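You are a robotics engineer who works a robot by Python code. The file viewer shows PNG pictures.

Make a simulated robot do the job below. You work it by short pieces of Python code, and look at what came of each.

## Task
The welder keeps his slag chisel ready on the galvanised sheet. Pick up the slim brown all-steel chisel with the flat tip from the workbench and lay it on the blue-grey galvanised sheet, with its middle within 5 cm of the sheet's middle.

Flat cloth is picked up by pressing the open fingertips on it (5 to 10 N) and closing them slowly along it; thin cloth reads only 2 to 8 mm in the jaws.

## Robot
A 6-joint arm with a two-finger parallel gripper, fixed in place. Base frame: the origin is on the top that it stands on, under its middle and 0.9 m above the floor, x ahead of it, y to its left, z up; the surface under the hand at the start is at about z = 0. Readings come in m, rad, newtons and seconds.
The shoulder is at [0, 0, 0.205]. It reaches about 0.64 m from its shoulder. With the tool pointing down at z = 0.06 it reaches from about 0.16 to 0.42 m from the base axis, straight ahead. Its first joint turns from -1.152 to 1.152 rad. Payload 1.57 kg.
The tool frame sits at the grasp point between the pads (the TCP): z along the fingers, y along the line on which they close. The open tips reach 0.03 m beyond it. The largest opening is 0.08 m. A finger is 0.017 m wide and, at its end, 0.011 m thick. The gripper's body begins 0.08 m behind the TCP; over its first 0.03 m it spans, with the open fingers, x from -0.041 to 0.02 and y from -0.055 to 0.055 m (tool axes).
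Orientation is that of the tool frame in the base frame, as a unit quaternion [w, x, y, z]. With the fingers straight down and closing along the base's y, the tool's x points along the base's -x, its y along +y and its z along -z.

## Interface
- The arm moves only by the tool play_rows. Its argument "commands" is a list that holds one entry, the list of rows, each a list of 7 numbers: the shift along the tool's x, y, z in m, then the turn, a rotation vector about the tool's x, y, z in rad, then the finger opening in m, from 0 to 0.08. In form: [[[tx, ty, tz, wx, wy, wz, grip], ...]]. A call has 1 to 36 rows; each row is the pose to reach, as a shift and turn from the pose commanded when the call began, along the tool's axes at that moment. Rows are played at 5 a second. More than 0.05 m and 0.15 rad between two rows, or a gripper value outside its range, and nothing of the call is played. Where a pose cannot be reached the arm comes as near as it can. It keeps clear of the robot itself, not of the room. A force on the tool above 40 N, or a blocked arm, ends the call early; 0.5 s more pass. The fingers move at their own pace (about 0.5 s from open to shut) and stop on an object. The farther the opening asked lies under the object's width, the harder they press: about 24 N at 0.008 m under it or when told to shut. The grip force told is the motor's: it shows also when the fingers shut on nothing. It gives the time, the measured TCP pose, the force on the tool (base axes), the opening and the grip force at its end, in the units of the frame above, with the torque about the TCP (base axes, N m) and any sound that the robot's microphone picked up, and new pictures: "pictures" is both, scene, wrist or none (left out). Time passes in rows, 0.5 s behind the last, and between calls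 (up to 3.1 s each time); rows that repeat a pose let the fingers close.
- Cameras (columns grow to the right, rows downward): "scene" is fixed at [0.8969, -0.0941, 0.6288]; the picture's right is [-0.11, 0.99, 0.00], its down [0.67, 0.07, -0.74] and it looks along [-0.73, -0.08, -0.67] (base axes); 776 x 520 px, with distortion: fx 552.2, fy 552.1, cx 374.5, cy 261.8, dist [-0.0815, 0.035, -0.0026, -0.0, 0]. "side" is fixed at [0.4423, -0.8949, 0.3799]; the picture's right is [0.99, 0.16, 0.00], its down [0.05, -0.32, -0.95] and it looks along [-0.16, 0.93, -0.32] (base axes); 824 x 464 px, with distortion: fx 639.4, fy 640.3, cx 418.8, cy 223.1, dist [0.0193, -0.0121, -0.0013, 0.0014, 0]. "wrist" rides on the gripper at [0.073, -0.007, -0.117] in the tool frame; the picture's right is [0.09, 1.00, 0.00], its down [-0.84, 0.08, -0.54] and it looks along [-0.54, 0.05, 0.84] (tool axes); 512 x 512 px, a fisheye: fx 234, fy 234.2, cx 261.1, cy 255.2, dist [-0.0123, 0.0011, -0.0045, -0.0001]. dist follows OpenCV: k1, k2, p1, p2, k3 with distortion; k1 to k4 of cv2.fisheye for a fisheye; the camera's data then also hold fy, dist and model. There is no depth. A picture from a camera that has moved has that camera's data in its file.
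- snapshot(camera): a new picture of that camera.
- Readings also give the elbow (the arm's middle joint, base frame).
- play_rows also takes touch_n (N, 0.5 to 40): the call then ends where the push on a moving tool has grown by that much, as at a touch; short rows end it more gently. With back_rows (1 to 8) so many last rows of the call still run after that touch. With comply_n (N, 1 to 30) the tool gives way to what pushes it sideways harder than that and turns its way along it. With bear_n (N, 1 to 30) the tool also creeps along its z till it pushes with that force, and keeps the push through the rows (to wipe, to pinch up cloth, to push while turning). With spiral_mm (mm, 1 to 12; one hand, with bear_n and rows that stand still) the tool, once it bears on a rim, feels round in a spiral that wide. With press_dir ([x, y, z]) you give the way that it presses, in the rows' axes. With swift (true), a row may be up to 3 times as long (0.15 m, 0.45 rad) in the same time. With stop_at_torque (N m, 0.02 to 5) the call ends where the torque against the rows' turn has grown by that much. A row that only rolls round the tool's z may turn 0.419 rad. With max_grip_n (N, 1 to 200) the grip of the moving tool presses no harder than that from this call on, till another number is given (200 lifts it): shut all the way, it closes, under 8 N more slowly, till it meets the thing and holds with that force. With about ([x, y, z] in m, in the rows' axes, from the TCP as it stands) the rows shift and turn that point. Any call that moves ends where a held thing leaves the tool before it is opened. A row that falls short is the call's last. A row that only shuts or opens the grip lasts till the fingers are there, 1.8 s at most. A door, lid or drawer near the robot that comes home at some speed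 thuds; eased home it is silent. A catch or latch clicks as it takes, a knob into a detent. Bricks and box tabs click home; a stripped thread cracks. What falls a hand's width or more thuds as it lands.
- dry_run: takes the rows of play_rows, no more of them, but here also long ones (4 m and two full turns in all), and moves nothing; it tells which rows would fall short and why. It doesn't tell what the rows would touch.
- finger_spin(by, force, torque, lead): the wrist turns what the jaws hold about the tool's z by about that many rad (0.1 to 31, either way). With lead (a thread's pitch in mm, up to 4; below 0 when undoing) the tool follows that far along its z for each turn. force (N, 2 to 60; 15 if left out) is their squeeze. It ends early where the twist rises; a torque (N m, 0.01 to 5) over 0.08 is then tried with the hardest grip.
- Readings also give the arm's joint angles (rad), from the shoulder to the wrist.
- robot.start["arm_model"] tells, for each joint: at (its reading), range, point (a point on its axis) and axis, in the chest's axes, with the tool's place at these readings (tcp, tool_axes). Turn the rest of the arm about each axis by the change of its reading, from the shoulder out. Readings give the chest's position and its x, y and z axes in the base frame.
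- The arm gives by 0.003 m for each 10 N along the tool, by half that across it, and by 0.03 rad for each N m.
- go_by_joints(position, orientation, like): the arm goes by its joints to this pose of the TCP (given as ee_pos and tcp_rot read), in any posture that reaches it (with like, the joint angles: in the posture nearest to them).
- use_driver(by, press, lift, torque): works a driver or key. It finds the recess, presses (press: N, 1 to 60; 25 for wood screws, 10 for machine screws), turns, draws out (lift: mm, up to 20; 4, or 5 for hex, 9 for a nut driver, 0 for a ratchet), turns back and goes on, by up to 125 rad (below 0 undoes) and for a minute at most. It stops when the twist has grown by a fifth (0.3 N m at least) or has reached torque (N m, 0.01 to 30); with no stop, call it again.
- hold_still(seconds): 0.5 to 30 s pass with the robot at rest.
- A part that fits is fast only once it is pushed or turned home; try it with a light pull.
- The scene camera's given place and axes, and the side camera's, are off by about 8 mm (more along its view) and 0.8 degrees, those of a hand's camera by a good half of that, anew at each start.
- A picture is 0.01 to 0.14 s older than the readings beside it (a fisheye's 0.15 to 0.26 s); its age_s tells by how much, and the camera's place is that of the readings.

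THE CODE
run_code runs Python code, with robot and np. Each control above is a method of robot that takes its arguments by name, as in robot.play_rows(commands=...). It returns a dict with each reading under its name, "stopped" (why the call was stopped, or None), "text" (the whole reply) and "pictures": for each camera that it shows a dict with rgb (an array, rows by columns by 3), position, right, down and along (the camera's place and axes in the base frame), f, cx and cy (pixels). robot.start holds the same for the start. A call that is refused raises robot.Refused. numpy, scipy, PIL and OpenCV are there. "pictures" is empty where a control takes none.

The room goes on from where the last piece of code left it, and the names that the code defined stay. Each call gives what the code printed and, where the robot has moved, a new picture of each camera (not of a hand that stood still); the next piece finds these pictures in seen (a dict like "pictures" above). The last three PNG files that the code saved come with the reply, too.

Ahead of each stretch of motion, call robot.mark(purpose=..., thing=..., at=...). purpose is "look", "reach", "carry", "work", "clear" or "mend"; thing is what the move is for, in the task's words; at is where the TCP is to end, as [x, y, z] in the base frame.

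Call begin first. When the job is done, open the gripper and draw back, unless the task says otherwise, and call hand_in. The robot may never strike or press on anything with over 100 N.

Request:
begin()

```text
The code runs in /workdir/runs/start0.
clock: 0.0
ee_pos: [0.1651, -0.1613, 0.2561]
tcp_rot: [0.001, -0.001, 1.0, -0.001]
force: [0.3, 0.0, -0.2]
ft_torque: [0.0, 0.02, 0.04]
opening: 0.0801
gripper_force: 0.1
joint angles: [0.59, 0.051, 0.0, 1.436, 0.0, 1.653, -0.592]
elbow: [0.0304, -0.0195, 0.4288]
chest position: [0.0004, 0.0009, 0.2048]
chest axes: [[1.0, 0.0004, 0.0], [-0.0004, 1.0, 0.0], [0.0, 0.0, 1.0]]
at 0 s; pictures: scene, wrist, side
```

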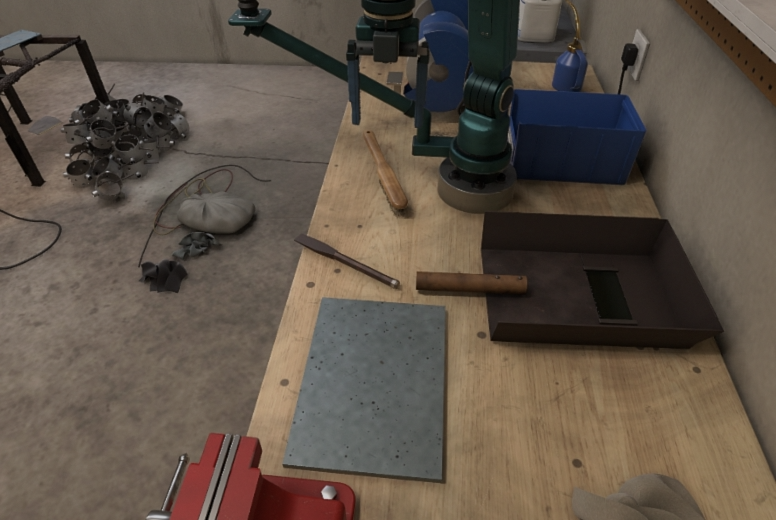

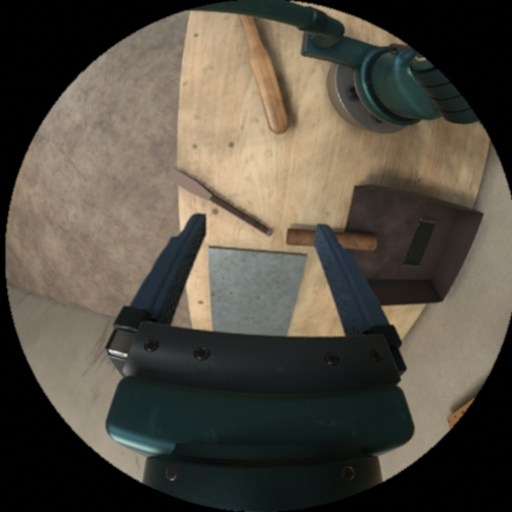

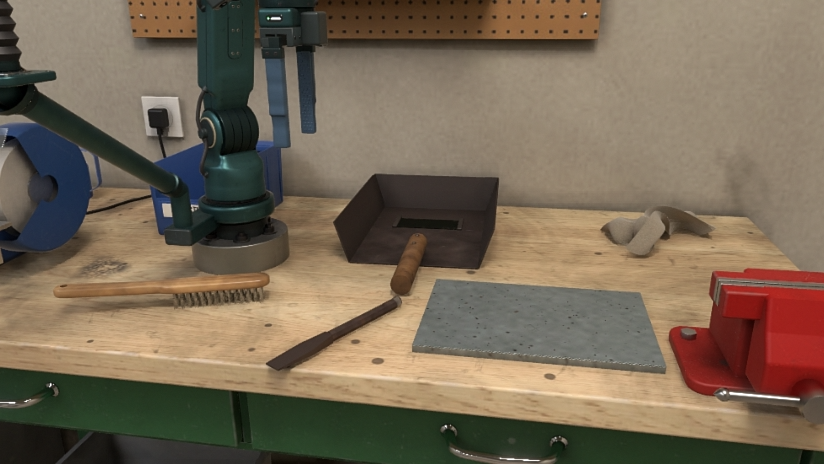

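```python
import cv2
from PIL import Image
S=robot.start
print(S.keys()); print(S['arm_model'])
P=S['pictures']
for k,v in P.items(): print(k,{a:b for a,b in v.items() if a!='rgb'})
def crop(p,box,s,name):
    im=Image.fromarray(np.asarray(p['rgb']).astype(np.uint8)).crop(box); im=im.resize((im.width*s,im.height*s),Image.BICUBIC); im.save(name)
crop(P['scene'],(280,215,440,315),6,'a.png')
crop(P['side'],(255,275,435,385),6,'b.png')
crop(P['wrist'],(160,150,320,270),6,'c.png')
```

```text
dict_keys(['stopped', 'text', 'clock', 'ee_pos', 'tcp_rot', 'force', 'ft_torque', 'opening', 'gripper_force', 'joint angles', 'elbow', 'chest position', 'chest axes', 'pictures', 'arm_model'])
{'at': [0.59027, 0.05079, 0.0, 1.43571, -0.00017, 1.65335, -0.59132], 'range': [[-1.11701, 1.11701], [-1.46608, 2.05949], [0.0, 0.0], [0.03491, 2.56563], [-2.86234, 2.86234], [-2.00713, 2.00713], [-3.00197, 3.00197]], 'point': [[0.0, 0.0, -0.105], [0.0, 0.0, 0.0], [0.0029, -0.0019, 0.068], [0.029, -0.0195, 0.2253], [0.0786, -0.0526, 0.2539], [0.1648, -0.1591, 0.265], [0.1649, -0.1592, 0.206]], 'axis': [[0.0, 0.0, -1.0], [0.5566, 0.8308, 0.0], [0.0, 0.0, 0.0], [0.5566, 0.8308, 0.0], [0.8278, -0.5546, 0.0842], [0.5566, 0.8308, -0.0001], [0.0014, -0.0011, -1.0]], 'slides': [False, False, False, False, False, False, False], 'tcp': [0.1652, -0.1593, 0.051], 'tool_axes': [[-1.0, -0.001, -0.0014], [-0.001, 1.0, -0.0011], [0.0014, -0.0011, -1.0]]}
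scene {'position': array([ 0.8969, -0.0941,  0.6288]), 'right': array([-0.1076,  0.9942,  0.    ]), 'down': array([ 0.6695,  0.0724, -0.7392]), 'along': array([-0.735 , -0.0795, -0.6734]), 'f': 552.2, 'cx': 374.5, 'cy': 261.8, 'fy': 552.1, 'dist': array([-0.0815,  0.035 , -0.0026, -0.    ,  0.    ]), 'model': 'radial', 'age_s': 0.116}
wrist {'position': array([ 0.0928, -0.166 ,  0.3736]), 'right': array([-0.0939,  0.9956, -0.0022]), 'down': array([0.8351, 0.0799, 0.5442]), 'along': array([ 0.542 ,  0.0492, -0.839 ]), 'f': 234.0, 'cx': 261.1, 'cy': 255.2, 'fy': 234.2, 'dist': array([-0.0123,  0.0011, -0.0045, -0.0001]), 'model': 'fisheye', 'age_s': 0.214}
side {'position': array([ 0.4423, -0.8949,  0.3799]), 'right': array([0.9863, 0.1648, 0.    ]), 'down': array([ 0.0527, -0.3154, -0.9475]), 'along': array([-0.1562,  0.9345, -0.3197]), 'f': 639.4, 'cx': 418.8, 'cy': 223.1, 'fy': 640.3, 'dist': array([ 0.0193, -0.0121, -0.0013,  0.0014,  0.    ]), 'model': 'radial', 'age_s': 0.067}
at 0 s; pictures: a.png, b.png, c.png
```

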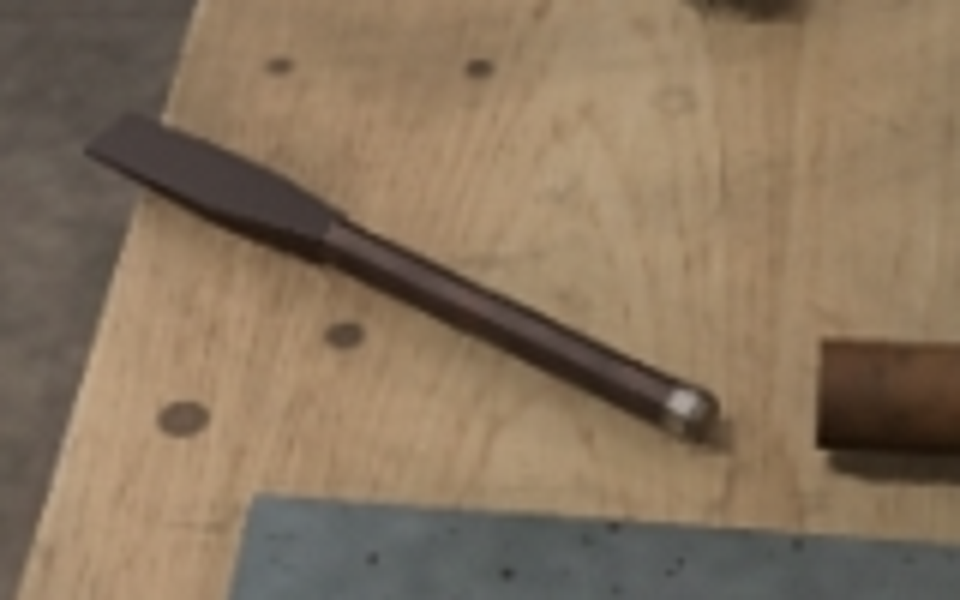

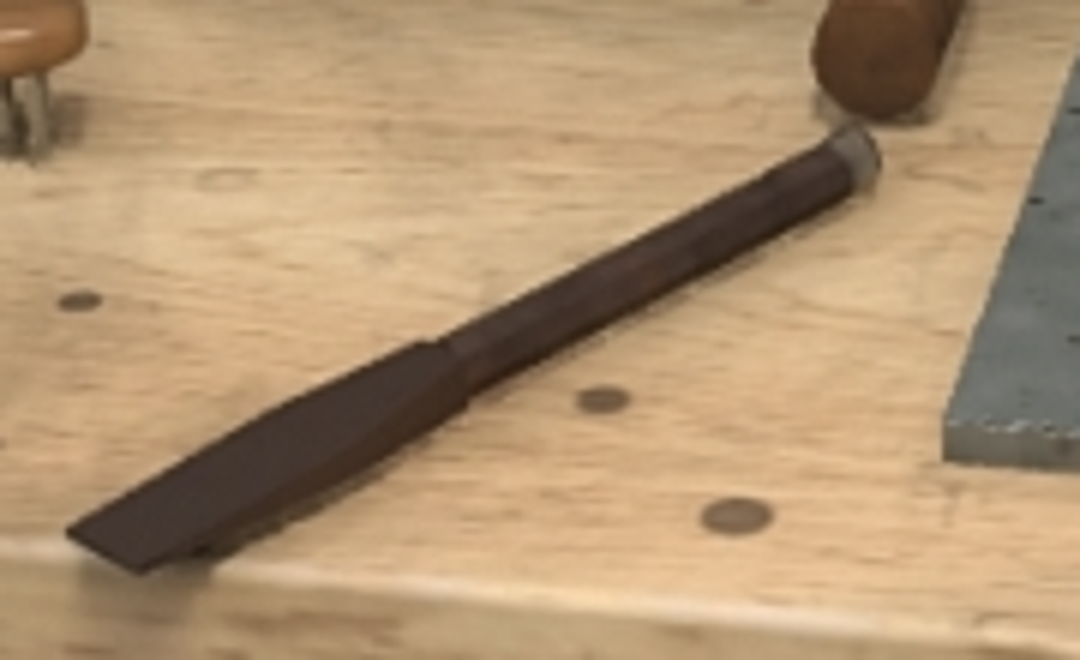

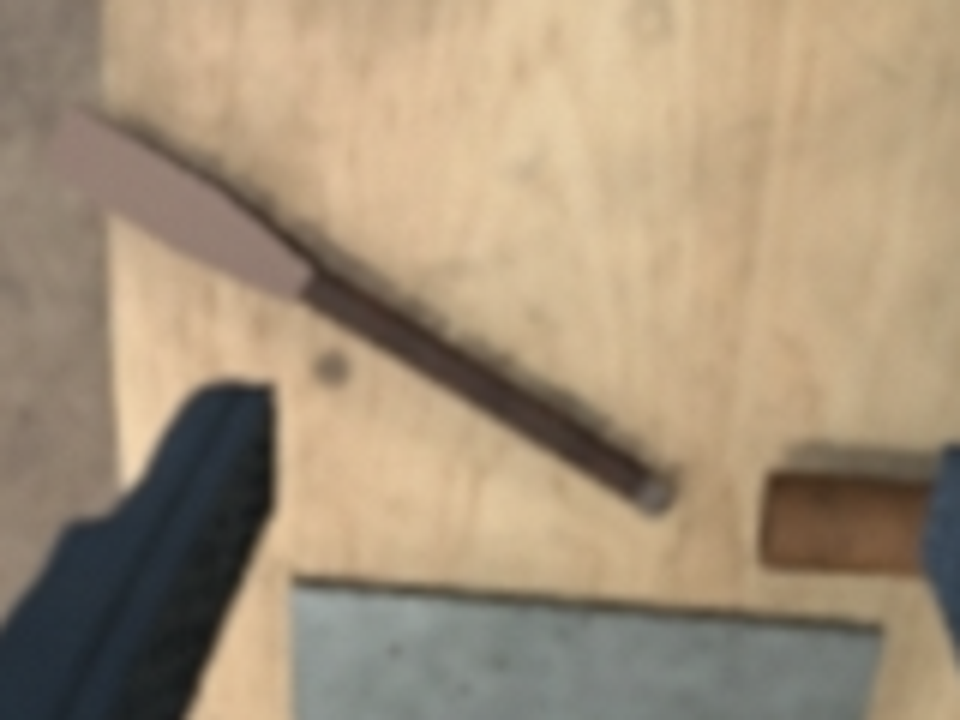

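```python
from scipy.spatial.transform import Rotation as Rot
from scipy.optimize import least_squares
def KD(p): return np.array([[p['f'],0,p['cx']],[0,p['fy'],p['cy']],[0,0,1.]]),np.array(p['dist'],float)
def Rc(p): return np.array([p['right'],p['down'],p['along']]).T
def ray(p,uv):
    K,D=KD(p); a=np.array(uv,float).reshape(1,1,2)
    n=(cv2.fisheye.undistortPoints(a,K,D) if p['model']=='fisheye' else cv2.undistortPoints(a,K,D)).ravel()
    d=Rc(p)@np.array([n[0],n[1],1]); return np.array(p['position']),d/np.linalg.norm(d)
def onz(p,uv,z=0):
    o,d=ray(p,uv); return o+d*(z-o[2])/d[2]
def proj(p,X):
    K,D=KD(p); c=(np.atleast_2d(X)-p['position'])@Rc(p)
    f=cv2.fisheye.projectPoints if p['model']=='fisheye' else cv2.projectPoints
    return f(c.reshape(-1,1,3).astype(float),np.zeros(3),np.zeros(3),K,D)[0].reshape(-1,2)
def tri(obs,P=P):
    A=np.zeros((3,3));b=np.zeros(3);rs=[]
    for k,uv in obs.items():
        o,d=ray(P[k],uv);M=np.eye(3)-np.outer(d,d);A+=M;b+=M@o;rs.append((M,o))
    X=np.linalg.solve(A,b);return X,[round(1000*np.linalg.norm(M@(X-o)),1) for M,o in rs]
def U(o,x,y,s=6): return (o[0]+x/s-.5,o[1]+y/s-.5)
a=(280,215);b=(255,275);c=(160,150)
pts={'k1':dict(scene=U(a,343,335),side=U(b,603,399),wrist=U(c,331,367)),
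'k2':dict(scene=U(a,183,418),side=U(b,737,516)),
'k3':dict(scene=U(a,279,66)),
'k4':dict(scene=U(a,479,68),side=U(b,80,301),wrist=(231,144.5)),
'tipA':dict(scene=U(a,130,113),side=U(b,66,532),wrist=U(c,77,104)),
'tipB':dict(scene=U(a,84,151),side=U(b,140,573),wrist=U(c,43,163)),
'neck':dict(scene=U(a,335,240),side=U(b,456,372),wrist=U(c,311,283)),
'head':dict(scene=U(a,694,413),side=U(b,855,157),wrist=U(c,655,495)),
'sh0':dict(scene=U(a,255,495),side=U(b,945,422),wrist=U(c,293,587)),
}
np.set_printoptions(precision=4,suppress=True)
for n,o in pts.items():
    print(n, tri(o) if len(o)>1 else '', {k:onz(P[k],v,0 if n[0]=='k' else .007) for k,v in o.items()})
crop(P['scene'],(265,280,465,500),4,'a.png')
crop(P['side'],(400,265,690,395),4,'b.png')
crop(P['wrist'],(170,110,350,350),4,'c.png')
```

```text
k1 (array([ 0.2491, -0.2304,  0.0026]), [np.float64(6.3), np.float64(5.9), np.float64(2.0)]) {'scene': array([ 0.2383, -0.2286,  0.    ]), 'side': array([ 0.254 , -0.2338,  0.    ]), 'wrist': array([ 0.2502, -0.2329,  0.    ])}
k2 (array([ 0.2848, -0.2665,  0.0009]), [np.float64(6.2), np.float64(6.2)]) {'scene': array([ 0.2754, -0.2665,  0.    ]), 'side': array([ 0.2906, -0.2731,  0.    ])}
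k3  {'scene': array([ 0.1224, -0.2668,  0.    ])}
k4 (array([ 0.1317, -0.208 ,  0.004 ]), [np.float64(7.0), np.float64(5.7), np.float64(2.5)]) {'scene': array([ 0.1168, -0.2063,  0.    ]), 'side': array([ 0.1346, -0.2115,  0.    ]), 'wrist': array([ 0.1342, -0.21  ,  0.    ])}
tipA (array([ 0.1693, -0.3045,  0.0092]), [np.float64(6.0), np.float64(5.3), np.float64(2.5)]) {'scene': array([ 0.1577, -0.305 ,  0.007 ]), 'side': array([ 0.1726, -0.3104,  0.007 ]), 'wrist': array([ 0.1722, -0.3051,  0.007 ])}
tipB (array([ 0.1869, -0.3149,  0.0086]), [np.float64(6.1), np.float64(5.5), np.float64(1.9)]) {'scene': array([ 0.1763, -0.3148,  0.007 ]), 'side': array([ 0.1913, -0.3215,  0.007 ]), 'wrist': array([ 0.1893, -0.316 ,  0.007 ])}
neck (array([ 0.2206, -0.2361,  0.0103]), [np.float64(6.9), np.float64(6.7), np.float64(1.0)]) {'scene': array([ 0.2071, -0.2356,  0.007 ]), 'side': array([ 0.2258, -0.2403,  0.007 ]), 'wrist': array([ 0.2222, -0.2377,  0.007 ])}
head (array([ 0.2794, -0.1325,  0.0116]), [np.float64(7.5), np.float64(6.9), np.float64(3.9)]) {'scene': array([ 0.2657, -0.129 ,  0.007 ]), 'side': array([ 0.2848, -0.1305,  0.007 ]), 'wrist': array([ 0.2799, -0.1358,  0.007 ])}
sh0 (array([ 0.32  , -0.2416,  0.0103]), [np.float64(6.8), np.float64(6.6), np.float64(1.7)]) {'scene': array([ 0.3084, -0.2404,  0.007 ]), 'side': array([ 0.3254, -0.2438,  0.007 ]), 'wrist': array([ 0.3216, -0.2439,  0.007 ])}
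at 0 s; pictures: a.png, b.png, c.png
```

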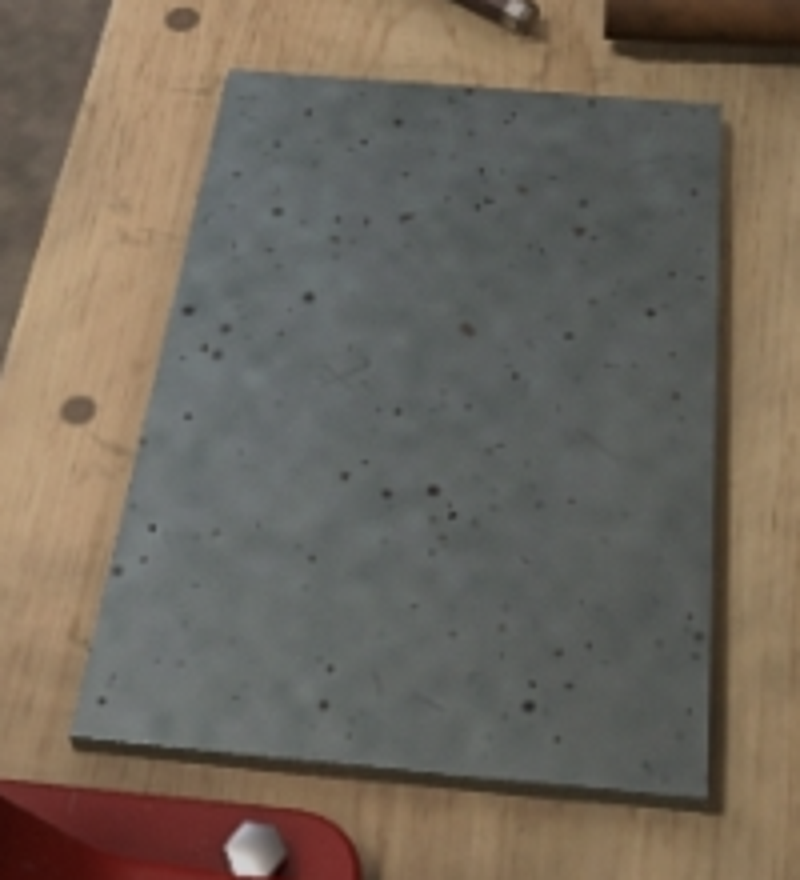

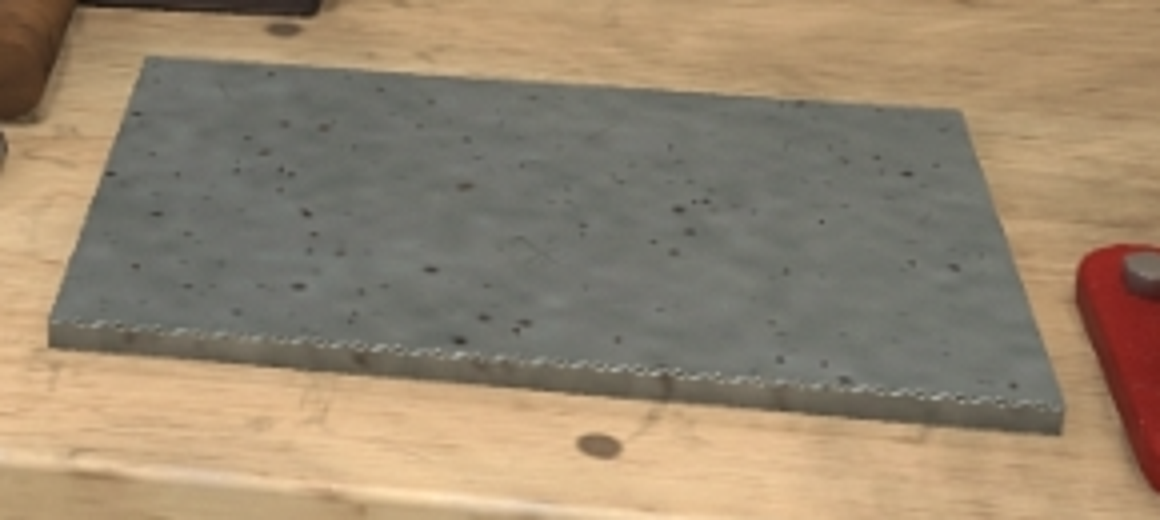

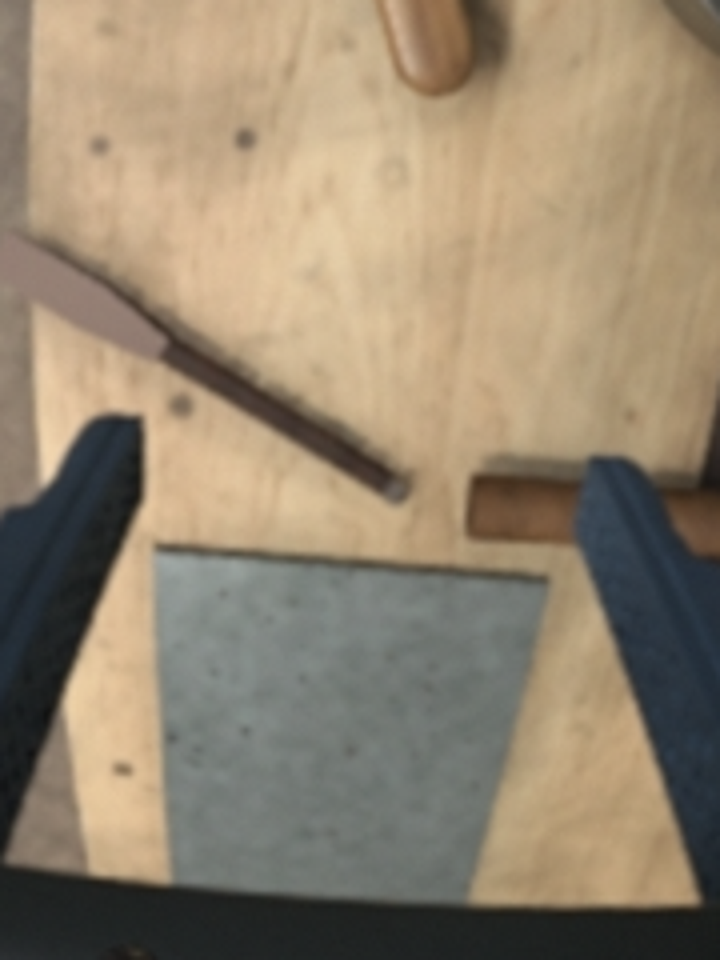

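```python
a=(265,280);b=(400,265);c=(170,110)
pts['k3']['wrist']=U(c,99,145,4);pts['k4']['wrist']=U(c,245,139,4)
pts['k5']=dict(scene=U(a,77,410,4),side=U(b,599,446,4),wrist=U(c,122,769,4))
pts['sh1']=dict(scene=U(a,721,105,4),side=U(b,146,57,4),wrist=U(c,548,581,4))
pts['sh2']=dict(scene=U(a,707,797,4),side=U(b,961,110,4))
pts['sh3']=dict(scene=U(a,70,736,4),side=U(b,1064,405,4))
pts['sp']=dict(scene=U(a,467,329,4),side=U(b,465,186,4),wrist=U(c,351,750,4))
pts['sp2']=dict(scene=U(a,308,297,4),side=U(b,431,269,4),wrist=U(c,246,731,4))
for n in ['sh0','sh1','sh2','sh3','k5','sp','sp2']: print(n,tri(pts[n]))
crop(P['scene'],(330,70,450,170),8,'a.png')
crop(P['side'],(250,70,340,160),8,'b.png')
crop(P['wrist'],(160,190,360,280),6,'c.png')
```

```text
sh0 (array([ 0.32  , -0.2416,  0.0103]), [np.float64(6.8), np.float64(6.6), np.float64(1.7)])
sh1 (array([ 0.3206, -0.0549,  0.0119]), [np.float64(8.5), np.float64(6.8), np.float64(5.8)])
sh2 (array([ 0.6009, -0.0521,  0.014 ]), [np.float64(8.7), np.float64(8.7)])
sh3 (array([ 0.5997, -0.2412,  0.0108]), [np.float64(8.0), np.float64(8.0)])
k5 (array([ 0.4754, -0.269 ,  0.0003]), [np.float64(7.3), np.float64(7.3), np.float64(2.8)])
sp (array([ 0.4355, -0.1395,  0.0116]), [np.float64(7.9), np.float64(7.4), np.float64(4.2)])
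sp2 (array([ 0.4271, -0.196 ,  0.0113]), [np.float64(7.4), np.float64(7.2), np.float64(3.4)])
at 0 s; pictures: a.png, b.png, c.png
```

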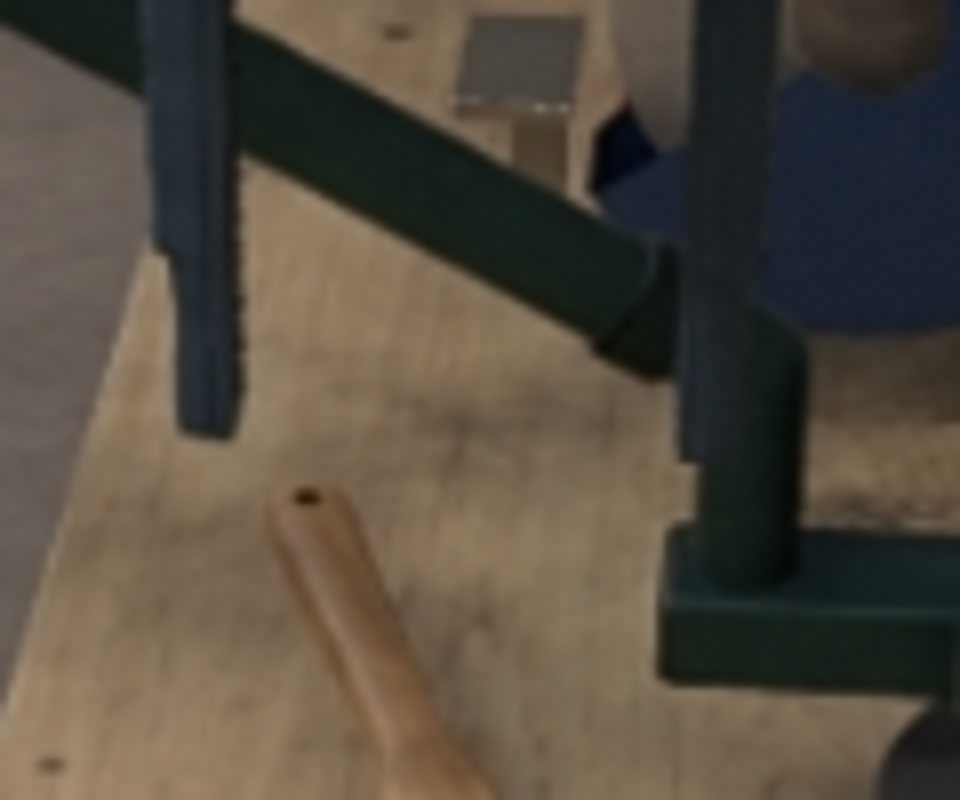

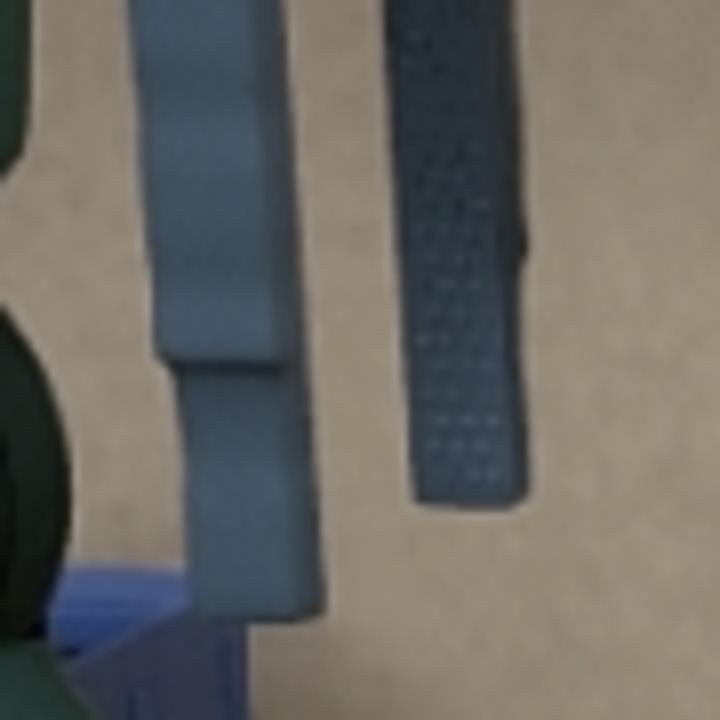

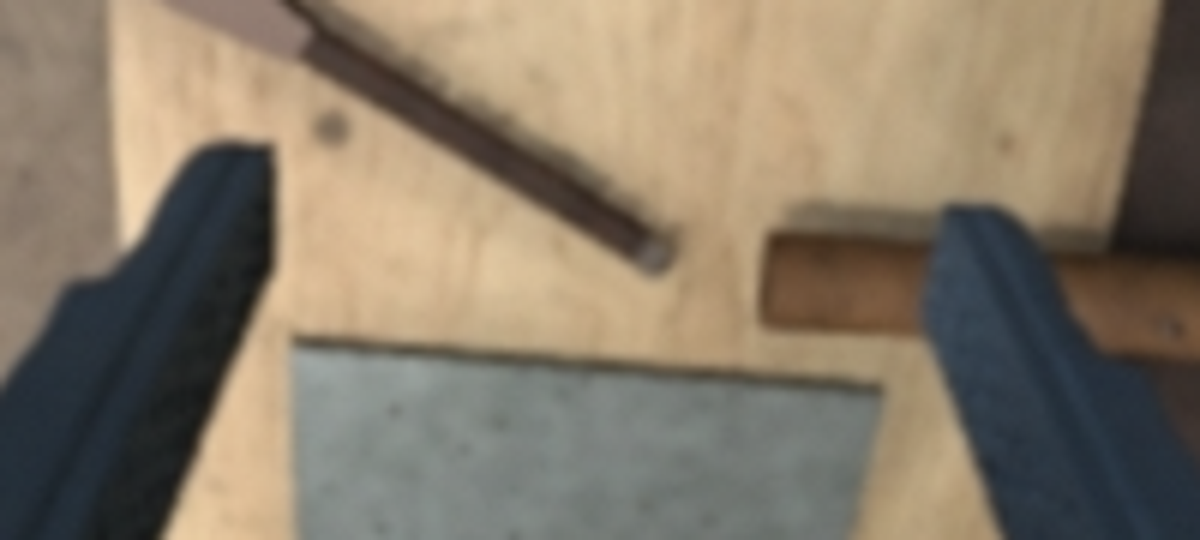

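```python
def Rq(q): return Rot.from_quat([q[1],q[2],q[3],q[0]])
p0=np.array(S['ee_pos']);R0=Rq(S['tcp_rot'])
T=lambda v:p0+R0.apply(v)
known=[('scene',T([-.0085,-.0455,.03]),U((330,70),207,437,8)),
('scene',T([-.0085,.04,.03]),U((330,70),680,463,8)),
('side',T([0,-.051,.03]),U((250,70),250,620,8)),
('side',T([0,.04,.03]),U((250,70),465,508,8)),
('wrist',T([.0085,-.04,.03]),U((160,190),274,144)),
('wrist',T([.0085,.04,.03]),U((160,190),946,205))]
for k,X,uv in known: print(k,proj(P[k],X),uv)
def adj(p,x):
    q=dict(p);M=Rc(p);q['position']=p['position']+M@x[:3];M2=M@Rot.from_rotvec(x[3:]).as_matrix()
    q['right'],q['down'],q['along']=M2.T;return q
names=list(pts);cams=['scene','side','wrist']
def res(x):
    Q={k:adj(P[k],x[6*i:6*i+6]) for i,k in enumerate(cams)};X=x[18:].reshape(-1,3);r=[]
    for i,k in enumerate(cams):
        s=.55 if k=='wrist' else 1
        r+=list(x[6*i:6*i+3]/(np.array([.005,.005,.008])*s))+list(x[6*i+3:6*i+6]/(.009*s))
    for n,Xi in zip(names,X):
        for k,uv in pts[n].items(): r+=list((proj(Q[k],Xi)[0]-uv)/(1.5 if n in('neck','head') else .5))
        if n[0]=='k': r.append(Xi[2]/.001)
    for k,Xi,uv in known: r+=list((proj(Q[k],Xi)[0]-uv)/1.2)
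    return np.array(r)
x0=np.r_[np.zeros(18),np.concatenate([tri(pts[n])[0] for n in names])]
sol=least_squares(res,x0,x_scale=.01);print(sol.cost,sol.x[:18].reshape(3,6))
W=dict(zip(names,sol.x[18:].reshape(-1,3)))
for n in names: print(n,W[n])
CX={k:sol.x[6*i:6*i+6] for i,k in enumerate(cams)}
Q={k:adj(P[k],CX[k]) for k in cams}
print('bracket',tri(dict(scene=(250,22),side=(15,92)),Q),tri(dict(scene=(421,112),side=(179,188)),Q))
tip=(W['tipA']+W['tipB'])/2;d=W['head']-tip;az=np.arctan2(d[1],d[0]);print(np.degrees(az),np.linalg.norm(d),(tip+W['head'])/2)
SC=np.mean([W['sh%d'%i] for i in range(4)],0);print(SC)
def Rt(az,t): return Rot.from_euler('z',az)*Rot.from_euler('y',np.pi-t)
def row(pa,Ra,p,R,g): return list(map(float,np.r_[Ra.inv().apply(p-pa),(Ra.inv()*R).as_rotvec(),g]))
mid=(tip+W['head'])/2
for t in (16,18,20,22,25):
    for nm,c,A in(('pick',mid,az),('place',SC+[0,0,.007],0),('placeup',SC+[0,0,.06],0),('place-15',SC+[0,0,.007],-.26)):
        R=Rt(A,np.radians(t));p=c-R.apply([0,0,.027])
        print(t,nm,robot.dry_run(commands=[[row(p0,R0,p,R,.04)]])['text'][:300])
```

```text
scene [[351.2581 129.714 ]] (355.375, 124.125)
scene [[409.1872 132.8772]] (414.5, 127.375)
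side [[277.9775 149.1193]] (280.75, 147.0)
side [[304.3068 134.4184]] (307.625, 133.0)
wrist [[202.0569 212.3393]] (205.16666666666666, 213.5)
wrist [[316.0959 221.8381]] (317.16666666666663, 223.66666666666666)
9.53051652104367 [[-0.0061  0.0026  0.0039 -0.0057 -0.0025  0.0077]
 [ 0.0016 -0.0001  0.01   -0.0023 -0.0093  0.0006]
 [-0.0015  0.     -0.0065  0.0001  0.0009 -0.0009]]
k1 [ 0.2495 -0.2352  0.0001]
k2 [ 0.2859 -0.2729 -0.    ]
k3 [ 0.1353 -0.2726 -0.0002]
k4 [ 0.131  -0.2127 -0.0001]
tipA [ 0.1695 -0.3098  0.0067]
tipB [ 0.1876 -0.3202  0.0064]
neck [ 0.2211 -0.241   0.0073]
head [ 0.2795 -0.1367  0.0085]
sh0 [ 0.3206 -0.2466  0.0085]
k5 [ 0.4752 -0.2732  0.0003]
sh1 [ 0.3201 -0.0586  0.0087]
sh2 [ 0.5972 -0.0584  0.0101]
sh3 [ 0.5969 -0.2469  0.0098]
sp [ 0.4352 -0.1439  0.0102]
sp2 [ 0.427  -0.2005  0.0103]
bracket (array([ 0.0064, -0.3999,  0.3096]), [np.float64(2.6), np.float64(2.6)]) (array([-0.026 , -0.1155,  0.1446]), [np.float64(2.1), np.float64(2.1)])
60.48133868349619 0.20490900902158296 [ 0.229  -0.2259  0.0075]
[ 0.4587 -0.1526  0.0093]
16 pick every row is in reach
16 place every row is in reach
16 placeup would fall short: row 1 (row 1: the arm is stretched; short by 0.012 m and 0.017 rad; no clear posture reaches the last pose from here; it does with the tool turned by [0.0, -0.262, 0.0] rad about the base axes)
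16 place-15 every row is in reach
18 pick every row is in reach
18 place every row is in reach
18 placeup every row is in reach
18 place-15 every row is in reach
20 pick every row is in reach
20 place every row is in reach
20 placeup every row is in reach
20 place-15 every row is in reach
22 pick every row is in reach
22 place every row is in reach
22 placeup every row is in reach
22 place-15 every row is in reach
25 pick every row is in reach
25 place every row is in reach
25 placeup every row is in reach
25 place-15 every row is in reach
at 0 s; pictures: scene, wrist, side
```

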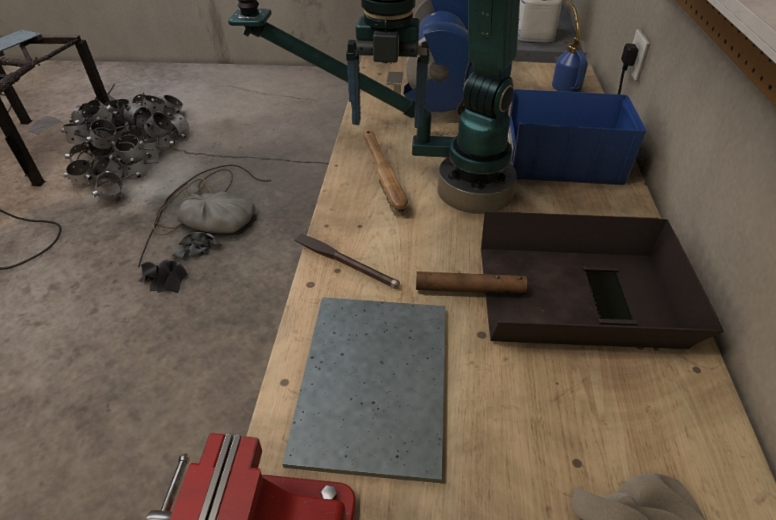

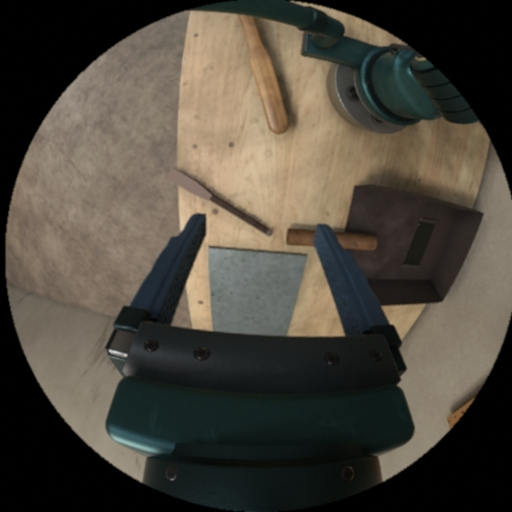

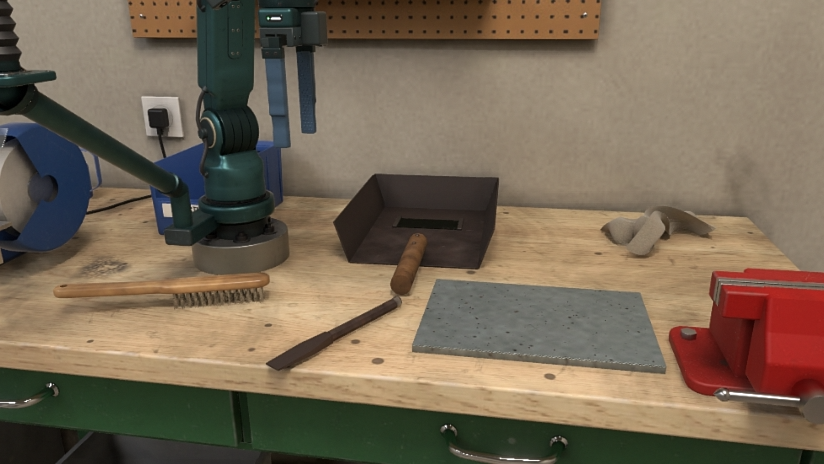

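```python
from scipy.spatial.transform import Slerp
tilt=np.radians(20);u=np.array([np.cos(az),np.sin(az),0])
G=W['neck']+.023*u;G[2]=.0045
Rg=Rt(az,tilt);pg=G-Rg.apply([0,0,.03]);ppre=pg-Rg.apply([0,0,.04])
cur=[p0.copy(),R0,.08]
def ease(s): return s*s*(3-2*s)
def line(p,R,g,n):
    sl=Slerp([0,1],Rot.concatenate([cur[1],R]))
    return [(cur[0]+(p-cur[0])*ease(s),sl(ease(s)),cur[2]+(g-cur[2])*ease(s)) for s in np.arange(1,n+1)/n]
def rows(path): return [[row(cur[0],cur[1],*w) for w in path]]
def play(path,**k):
    r=robot.play_rows(commands=rows(path),**k)
    if r['stopped']: cur[:]=[np.array(r['ee_pos']),Rq(r['tcp_rot']),path[-1][2]]
    else: cur[:]=list(path[-1])
    print(r['text']);return r
path=line(ppre,Rg,.04,13)
t=robot.dry_run(commands=rows(path))['text'];print(t,ppre,Rg.as_quat())
if 'every row' in t:
    robot.mark(purpose='reach',thing='slim brown all-steel chisel',at=pg.tolist())
    r=play(path)
```

```text
every row is in reach [ 0.2206 -0.2418  0.0703] [-0.496   0.8508  0.0875  0.15  ]
clock: 3.1
ee_pos: [0.2194, -0.241, 0.071]
tcp_rot: [0.15, -0.494, 0.852, 0.089]
force: [-1.4, -0.1, -0.7]
ft_torque: [-0.04, 0.02, 0.02]
opening: 0.0409
gripper_force: 0.0
joint angles: [0.92, 0.784, 0.0, 1.251, 0.337, 1.269, -2.1]
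elbow: [0.1059, -0.1402, 0.3526]
joints allow a turn about the tool's z of: [5.061, -0.873]
chest position: [0.0004, 0.0009, 0.2048]
chest axes: [[1.0, 0.0, 0.0], [0.0, 1.0, 0.0], [0.0, 0.0, 1.0]]
at 3 s; pictures: scene, wrist, side
```

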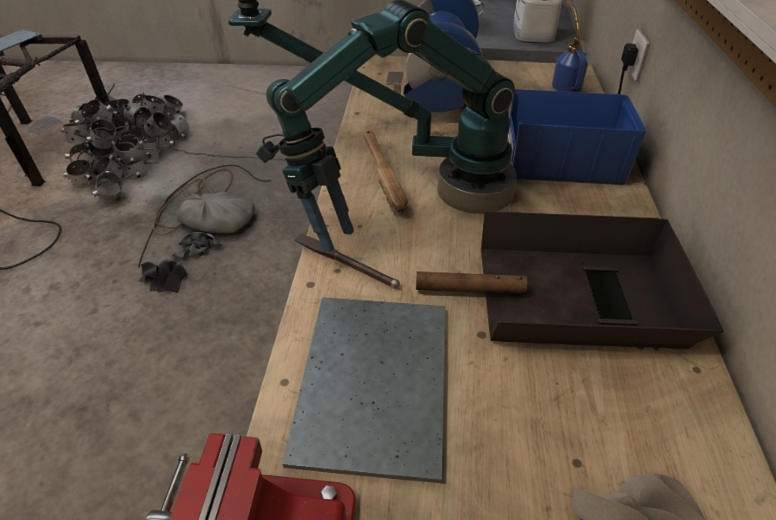

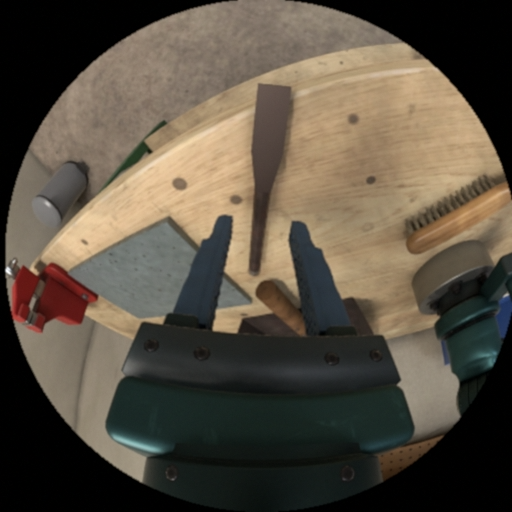

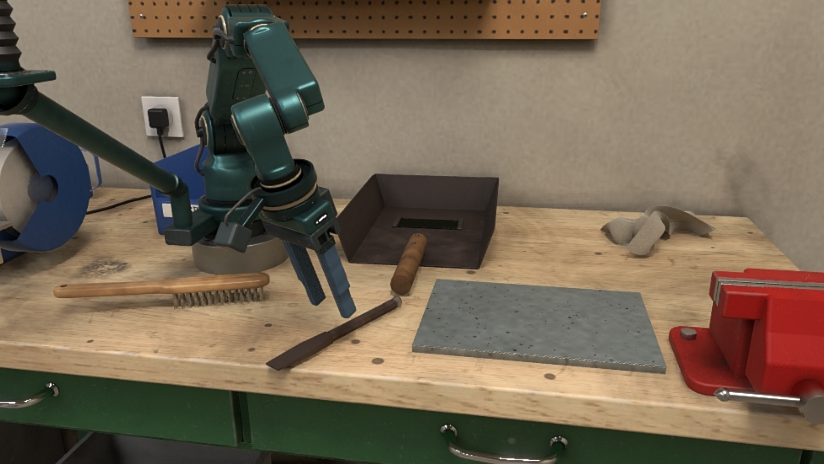

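```python
N={k:adj(seen[k],CX[k]) for k in cams}
pm=np.array(r['ee_pos']);Rm=Rq(r['tcp_rot'])
def over(k,box,s,name,Xs):
    im=np.array(Image.fromarray(np.asarray(N[k]['rgb']).astype(np.uint8)).crop(box).resize(((box[2]-box[0])*s,(box[3]-box[1])*s),Image.BICUBIC))
    for uv in proj(N[k],np.array(Xs)):
        cv2.circle(im,(int((uv[0]+.5-box[0])*s),int((uv[1]+.5-box[1])*s)),3,(255,0,0),-1)
    Image.fromarray(im).save(name)
Xs=list(W.values())+[pm+Rm.apply([x,y,.03]) for x in(-.0085,.0085) for y in(-.0205,.0205)]+[G+[0,0,.003]]
over('wrist',(150,70,390,310),4,'a.png',Xs);over('side',(255,265,435,385),6,'b.png',Xs);over('scene',(280,200,440,310),6,'c.png',Xs)
```

```text
at 3 s; pictures: a.png, b.png, c.png
```

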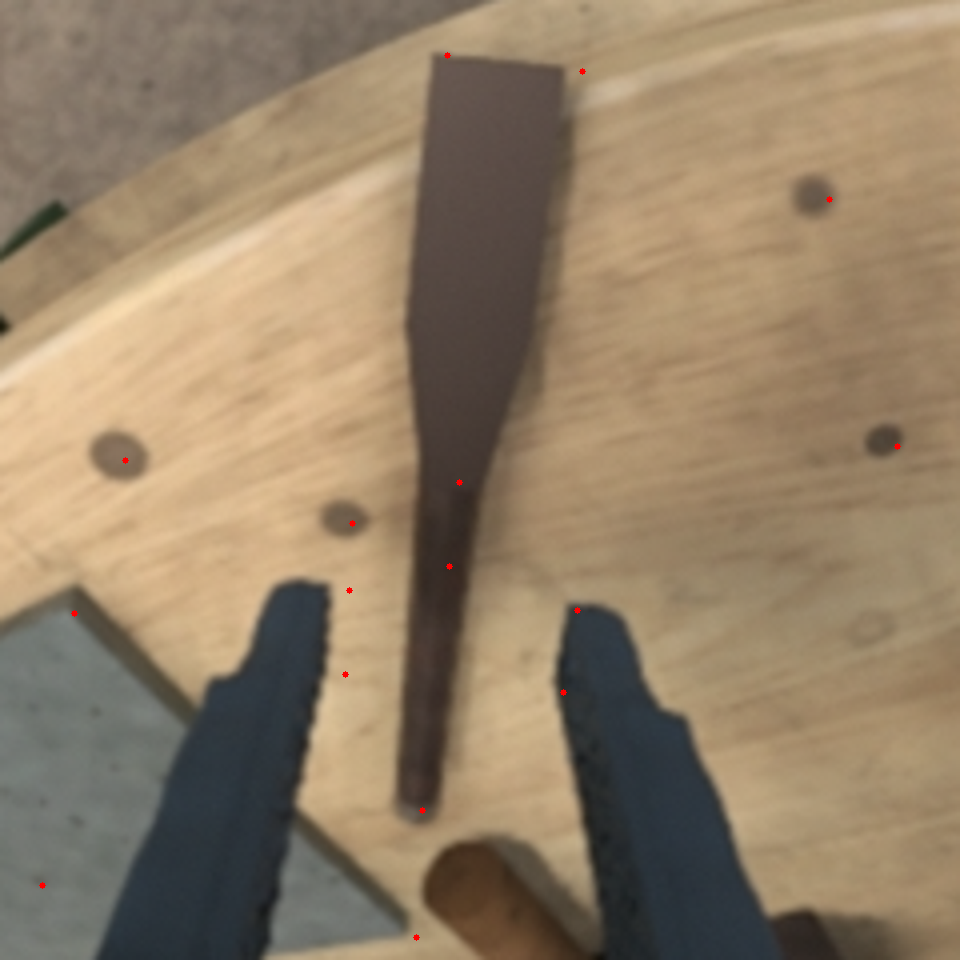

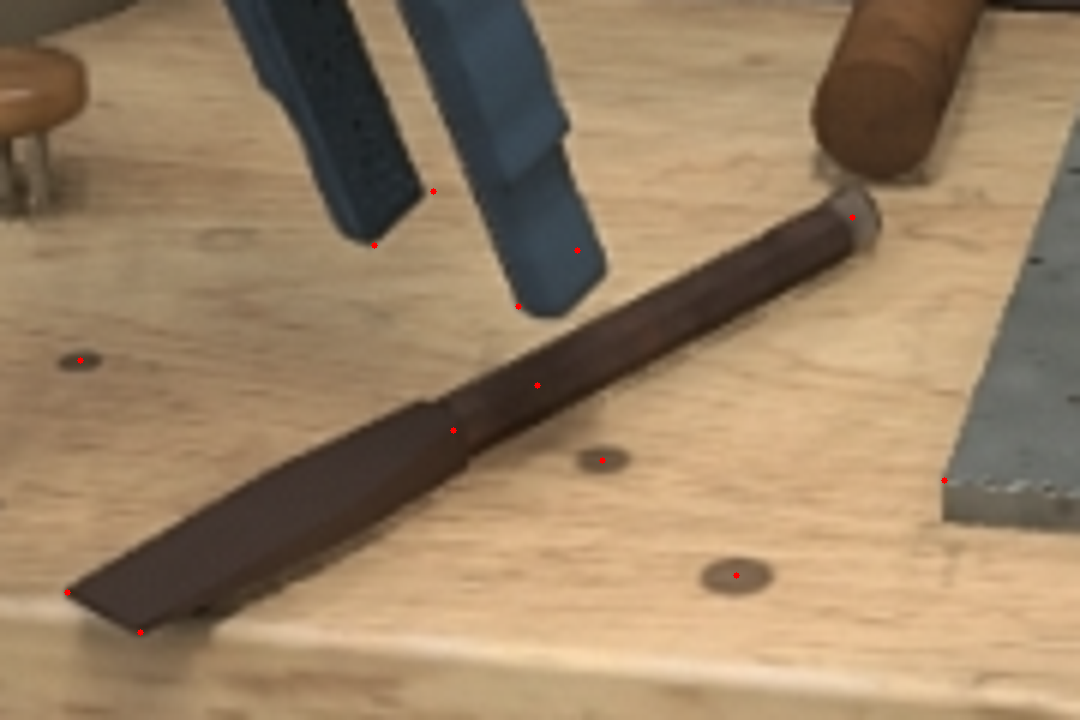

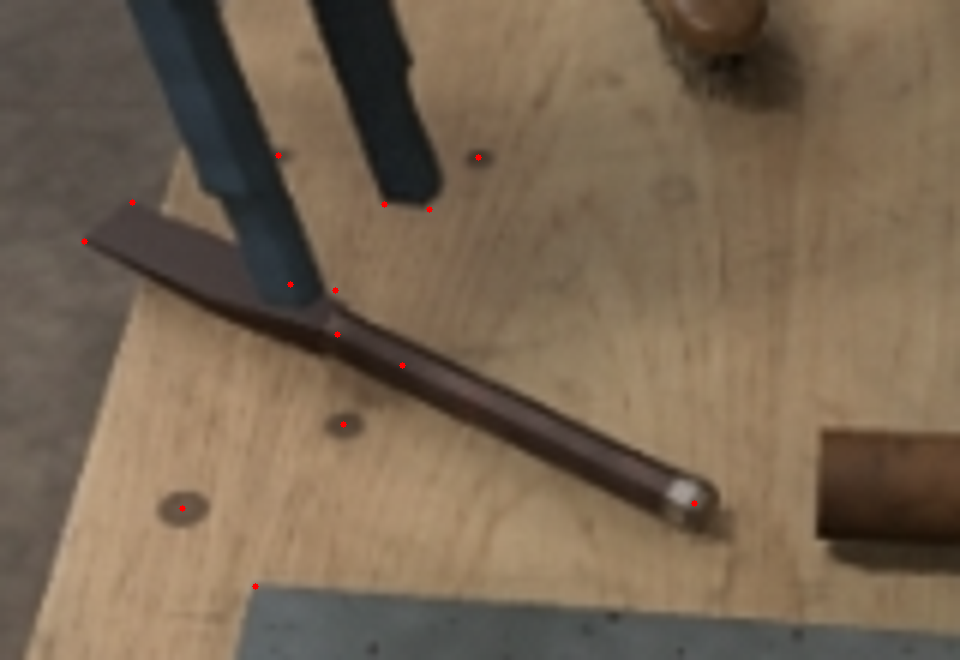

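```python
pg2=pg+[0,0,-.001]
robot.mark(purpose='reach',thing='slim brown all-steel chisel',at=pg2.tolist())
r=play(line(pg2,Rg,.04,5),touch_n=5)
if not r['stopped'] and r['force'][2]<4:
    r=play([(cur[0],cur[1],0.0)]*2)
```

```text
clock: 5.3
ee_pos: [0.229, -0.2277, 0.0313]
tcp_rot: [0.15, -0.493, 0.852, 0.088]
force: [-0.3, -0.8, -0.2]
ft_torque: [0.02, -0.04, -0.02]
opening: 0.0409
gripper_force: 0.1
joint angles: [0.881, 0.845, 0.0, 1.351, 0.367, 1.108, -2.124]
elbow: [0.1194, -0.1412, 0.3369]
joints allow a turn about the tool's z of: [5.061, -0.873]
chest position: [0.0004, 0.0009, 0.2048]
chest axes: [[1.0, 0.0, 0.0], [0.0, 1.0, 0.0], [0.0, 0.0, 1.0]]
clock: 6.0
ee_pos: [0.229, -0.2276, 0.031]
tcp_rot: [0.15, -0.494, 0.852, 0.089]
force: [-0.2, 1.0, -0.4]
mean force: [-0.38, 0.19, 0.01]
ft_torque: [0.02, -0.02, 0.03]
opening: 0.0134
gripper_force: 23.7
joint angles: [0.88, 0.845, 0.0, 1.351, 0.367, 1.108, -2.124]
elbow: [0.1194, -0.1412, 0.3369]
joints allow a turn about the tool's z of: [5.061, -0.873]
chest position: [0.0004, 0.0009, 0.2048]
chest axes: [[1.0, 0.0, 0.0], [0.0, 1.0, 0.0], [0.0, 0.0, 1.0]]
at 6 s; pictures: scene, wrist, side
```

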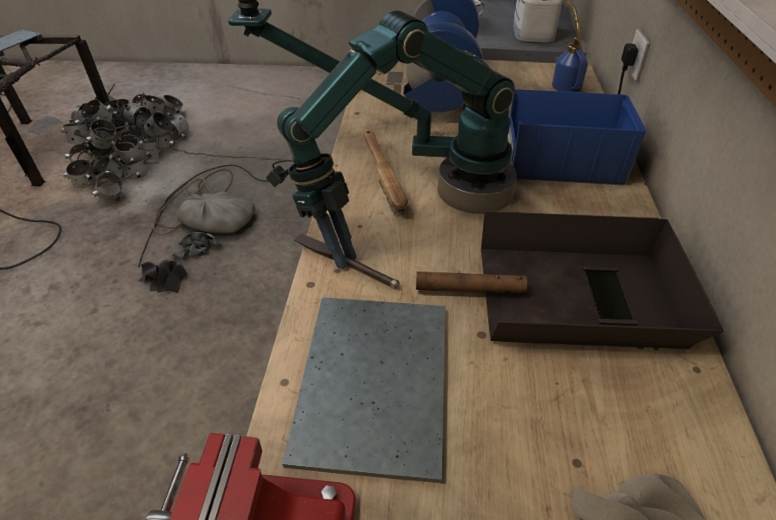

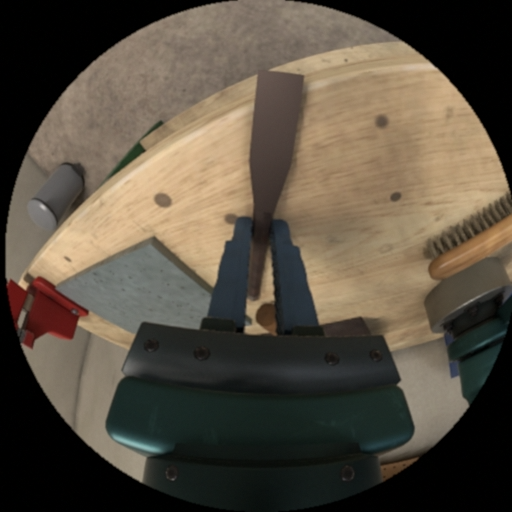

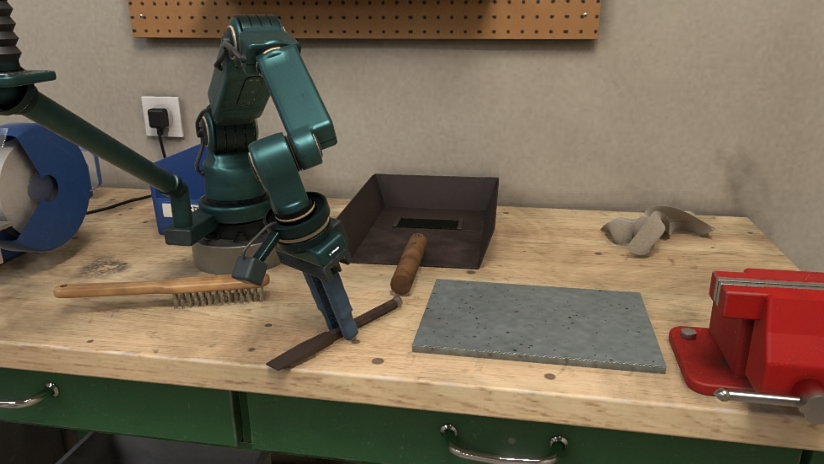

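```python
Rp=Rt(0,tilt);pp=SC+[0,0,.0035]-Rp.apply([0,0,.03])
robot.mark(purpose='carry',thing='slim brown all-steel chisel',at=pp.tolist())
r=play(line(cur[0]+[.008,.002,.05],Rg,0.0,5))
```

```text
clock: 7.6
ee_pos: [0.2364, -0.2269, 0.0816]
tcp_rot: [0.15, -0.494, 0.852, 0.089]
force: [-0.3, 0.2, -2.3]
ft_torque: [-0.05, 0.02, 0.01]
opening: 0.0134
gripper_force: 23.8
joint angles: [0.86, 0.752, 0.0, 1.255, 0.342, 1.278, -2.037]
elbow: [0.1114, -0.1293, 0.3555]
joints allow a turn about the tool's z of: [5.061, -0.873]
chest position: [0.0004, 0.0009, 0.2048]
chest axes: [[1.0, 0.0, 0.0], [0.0, 1.0, 0.0], [0.0, 0.0, 1.0]]
at 8 s; pictures: scene, wrist, side
```

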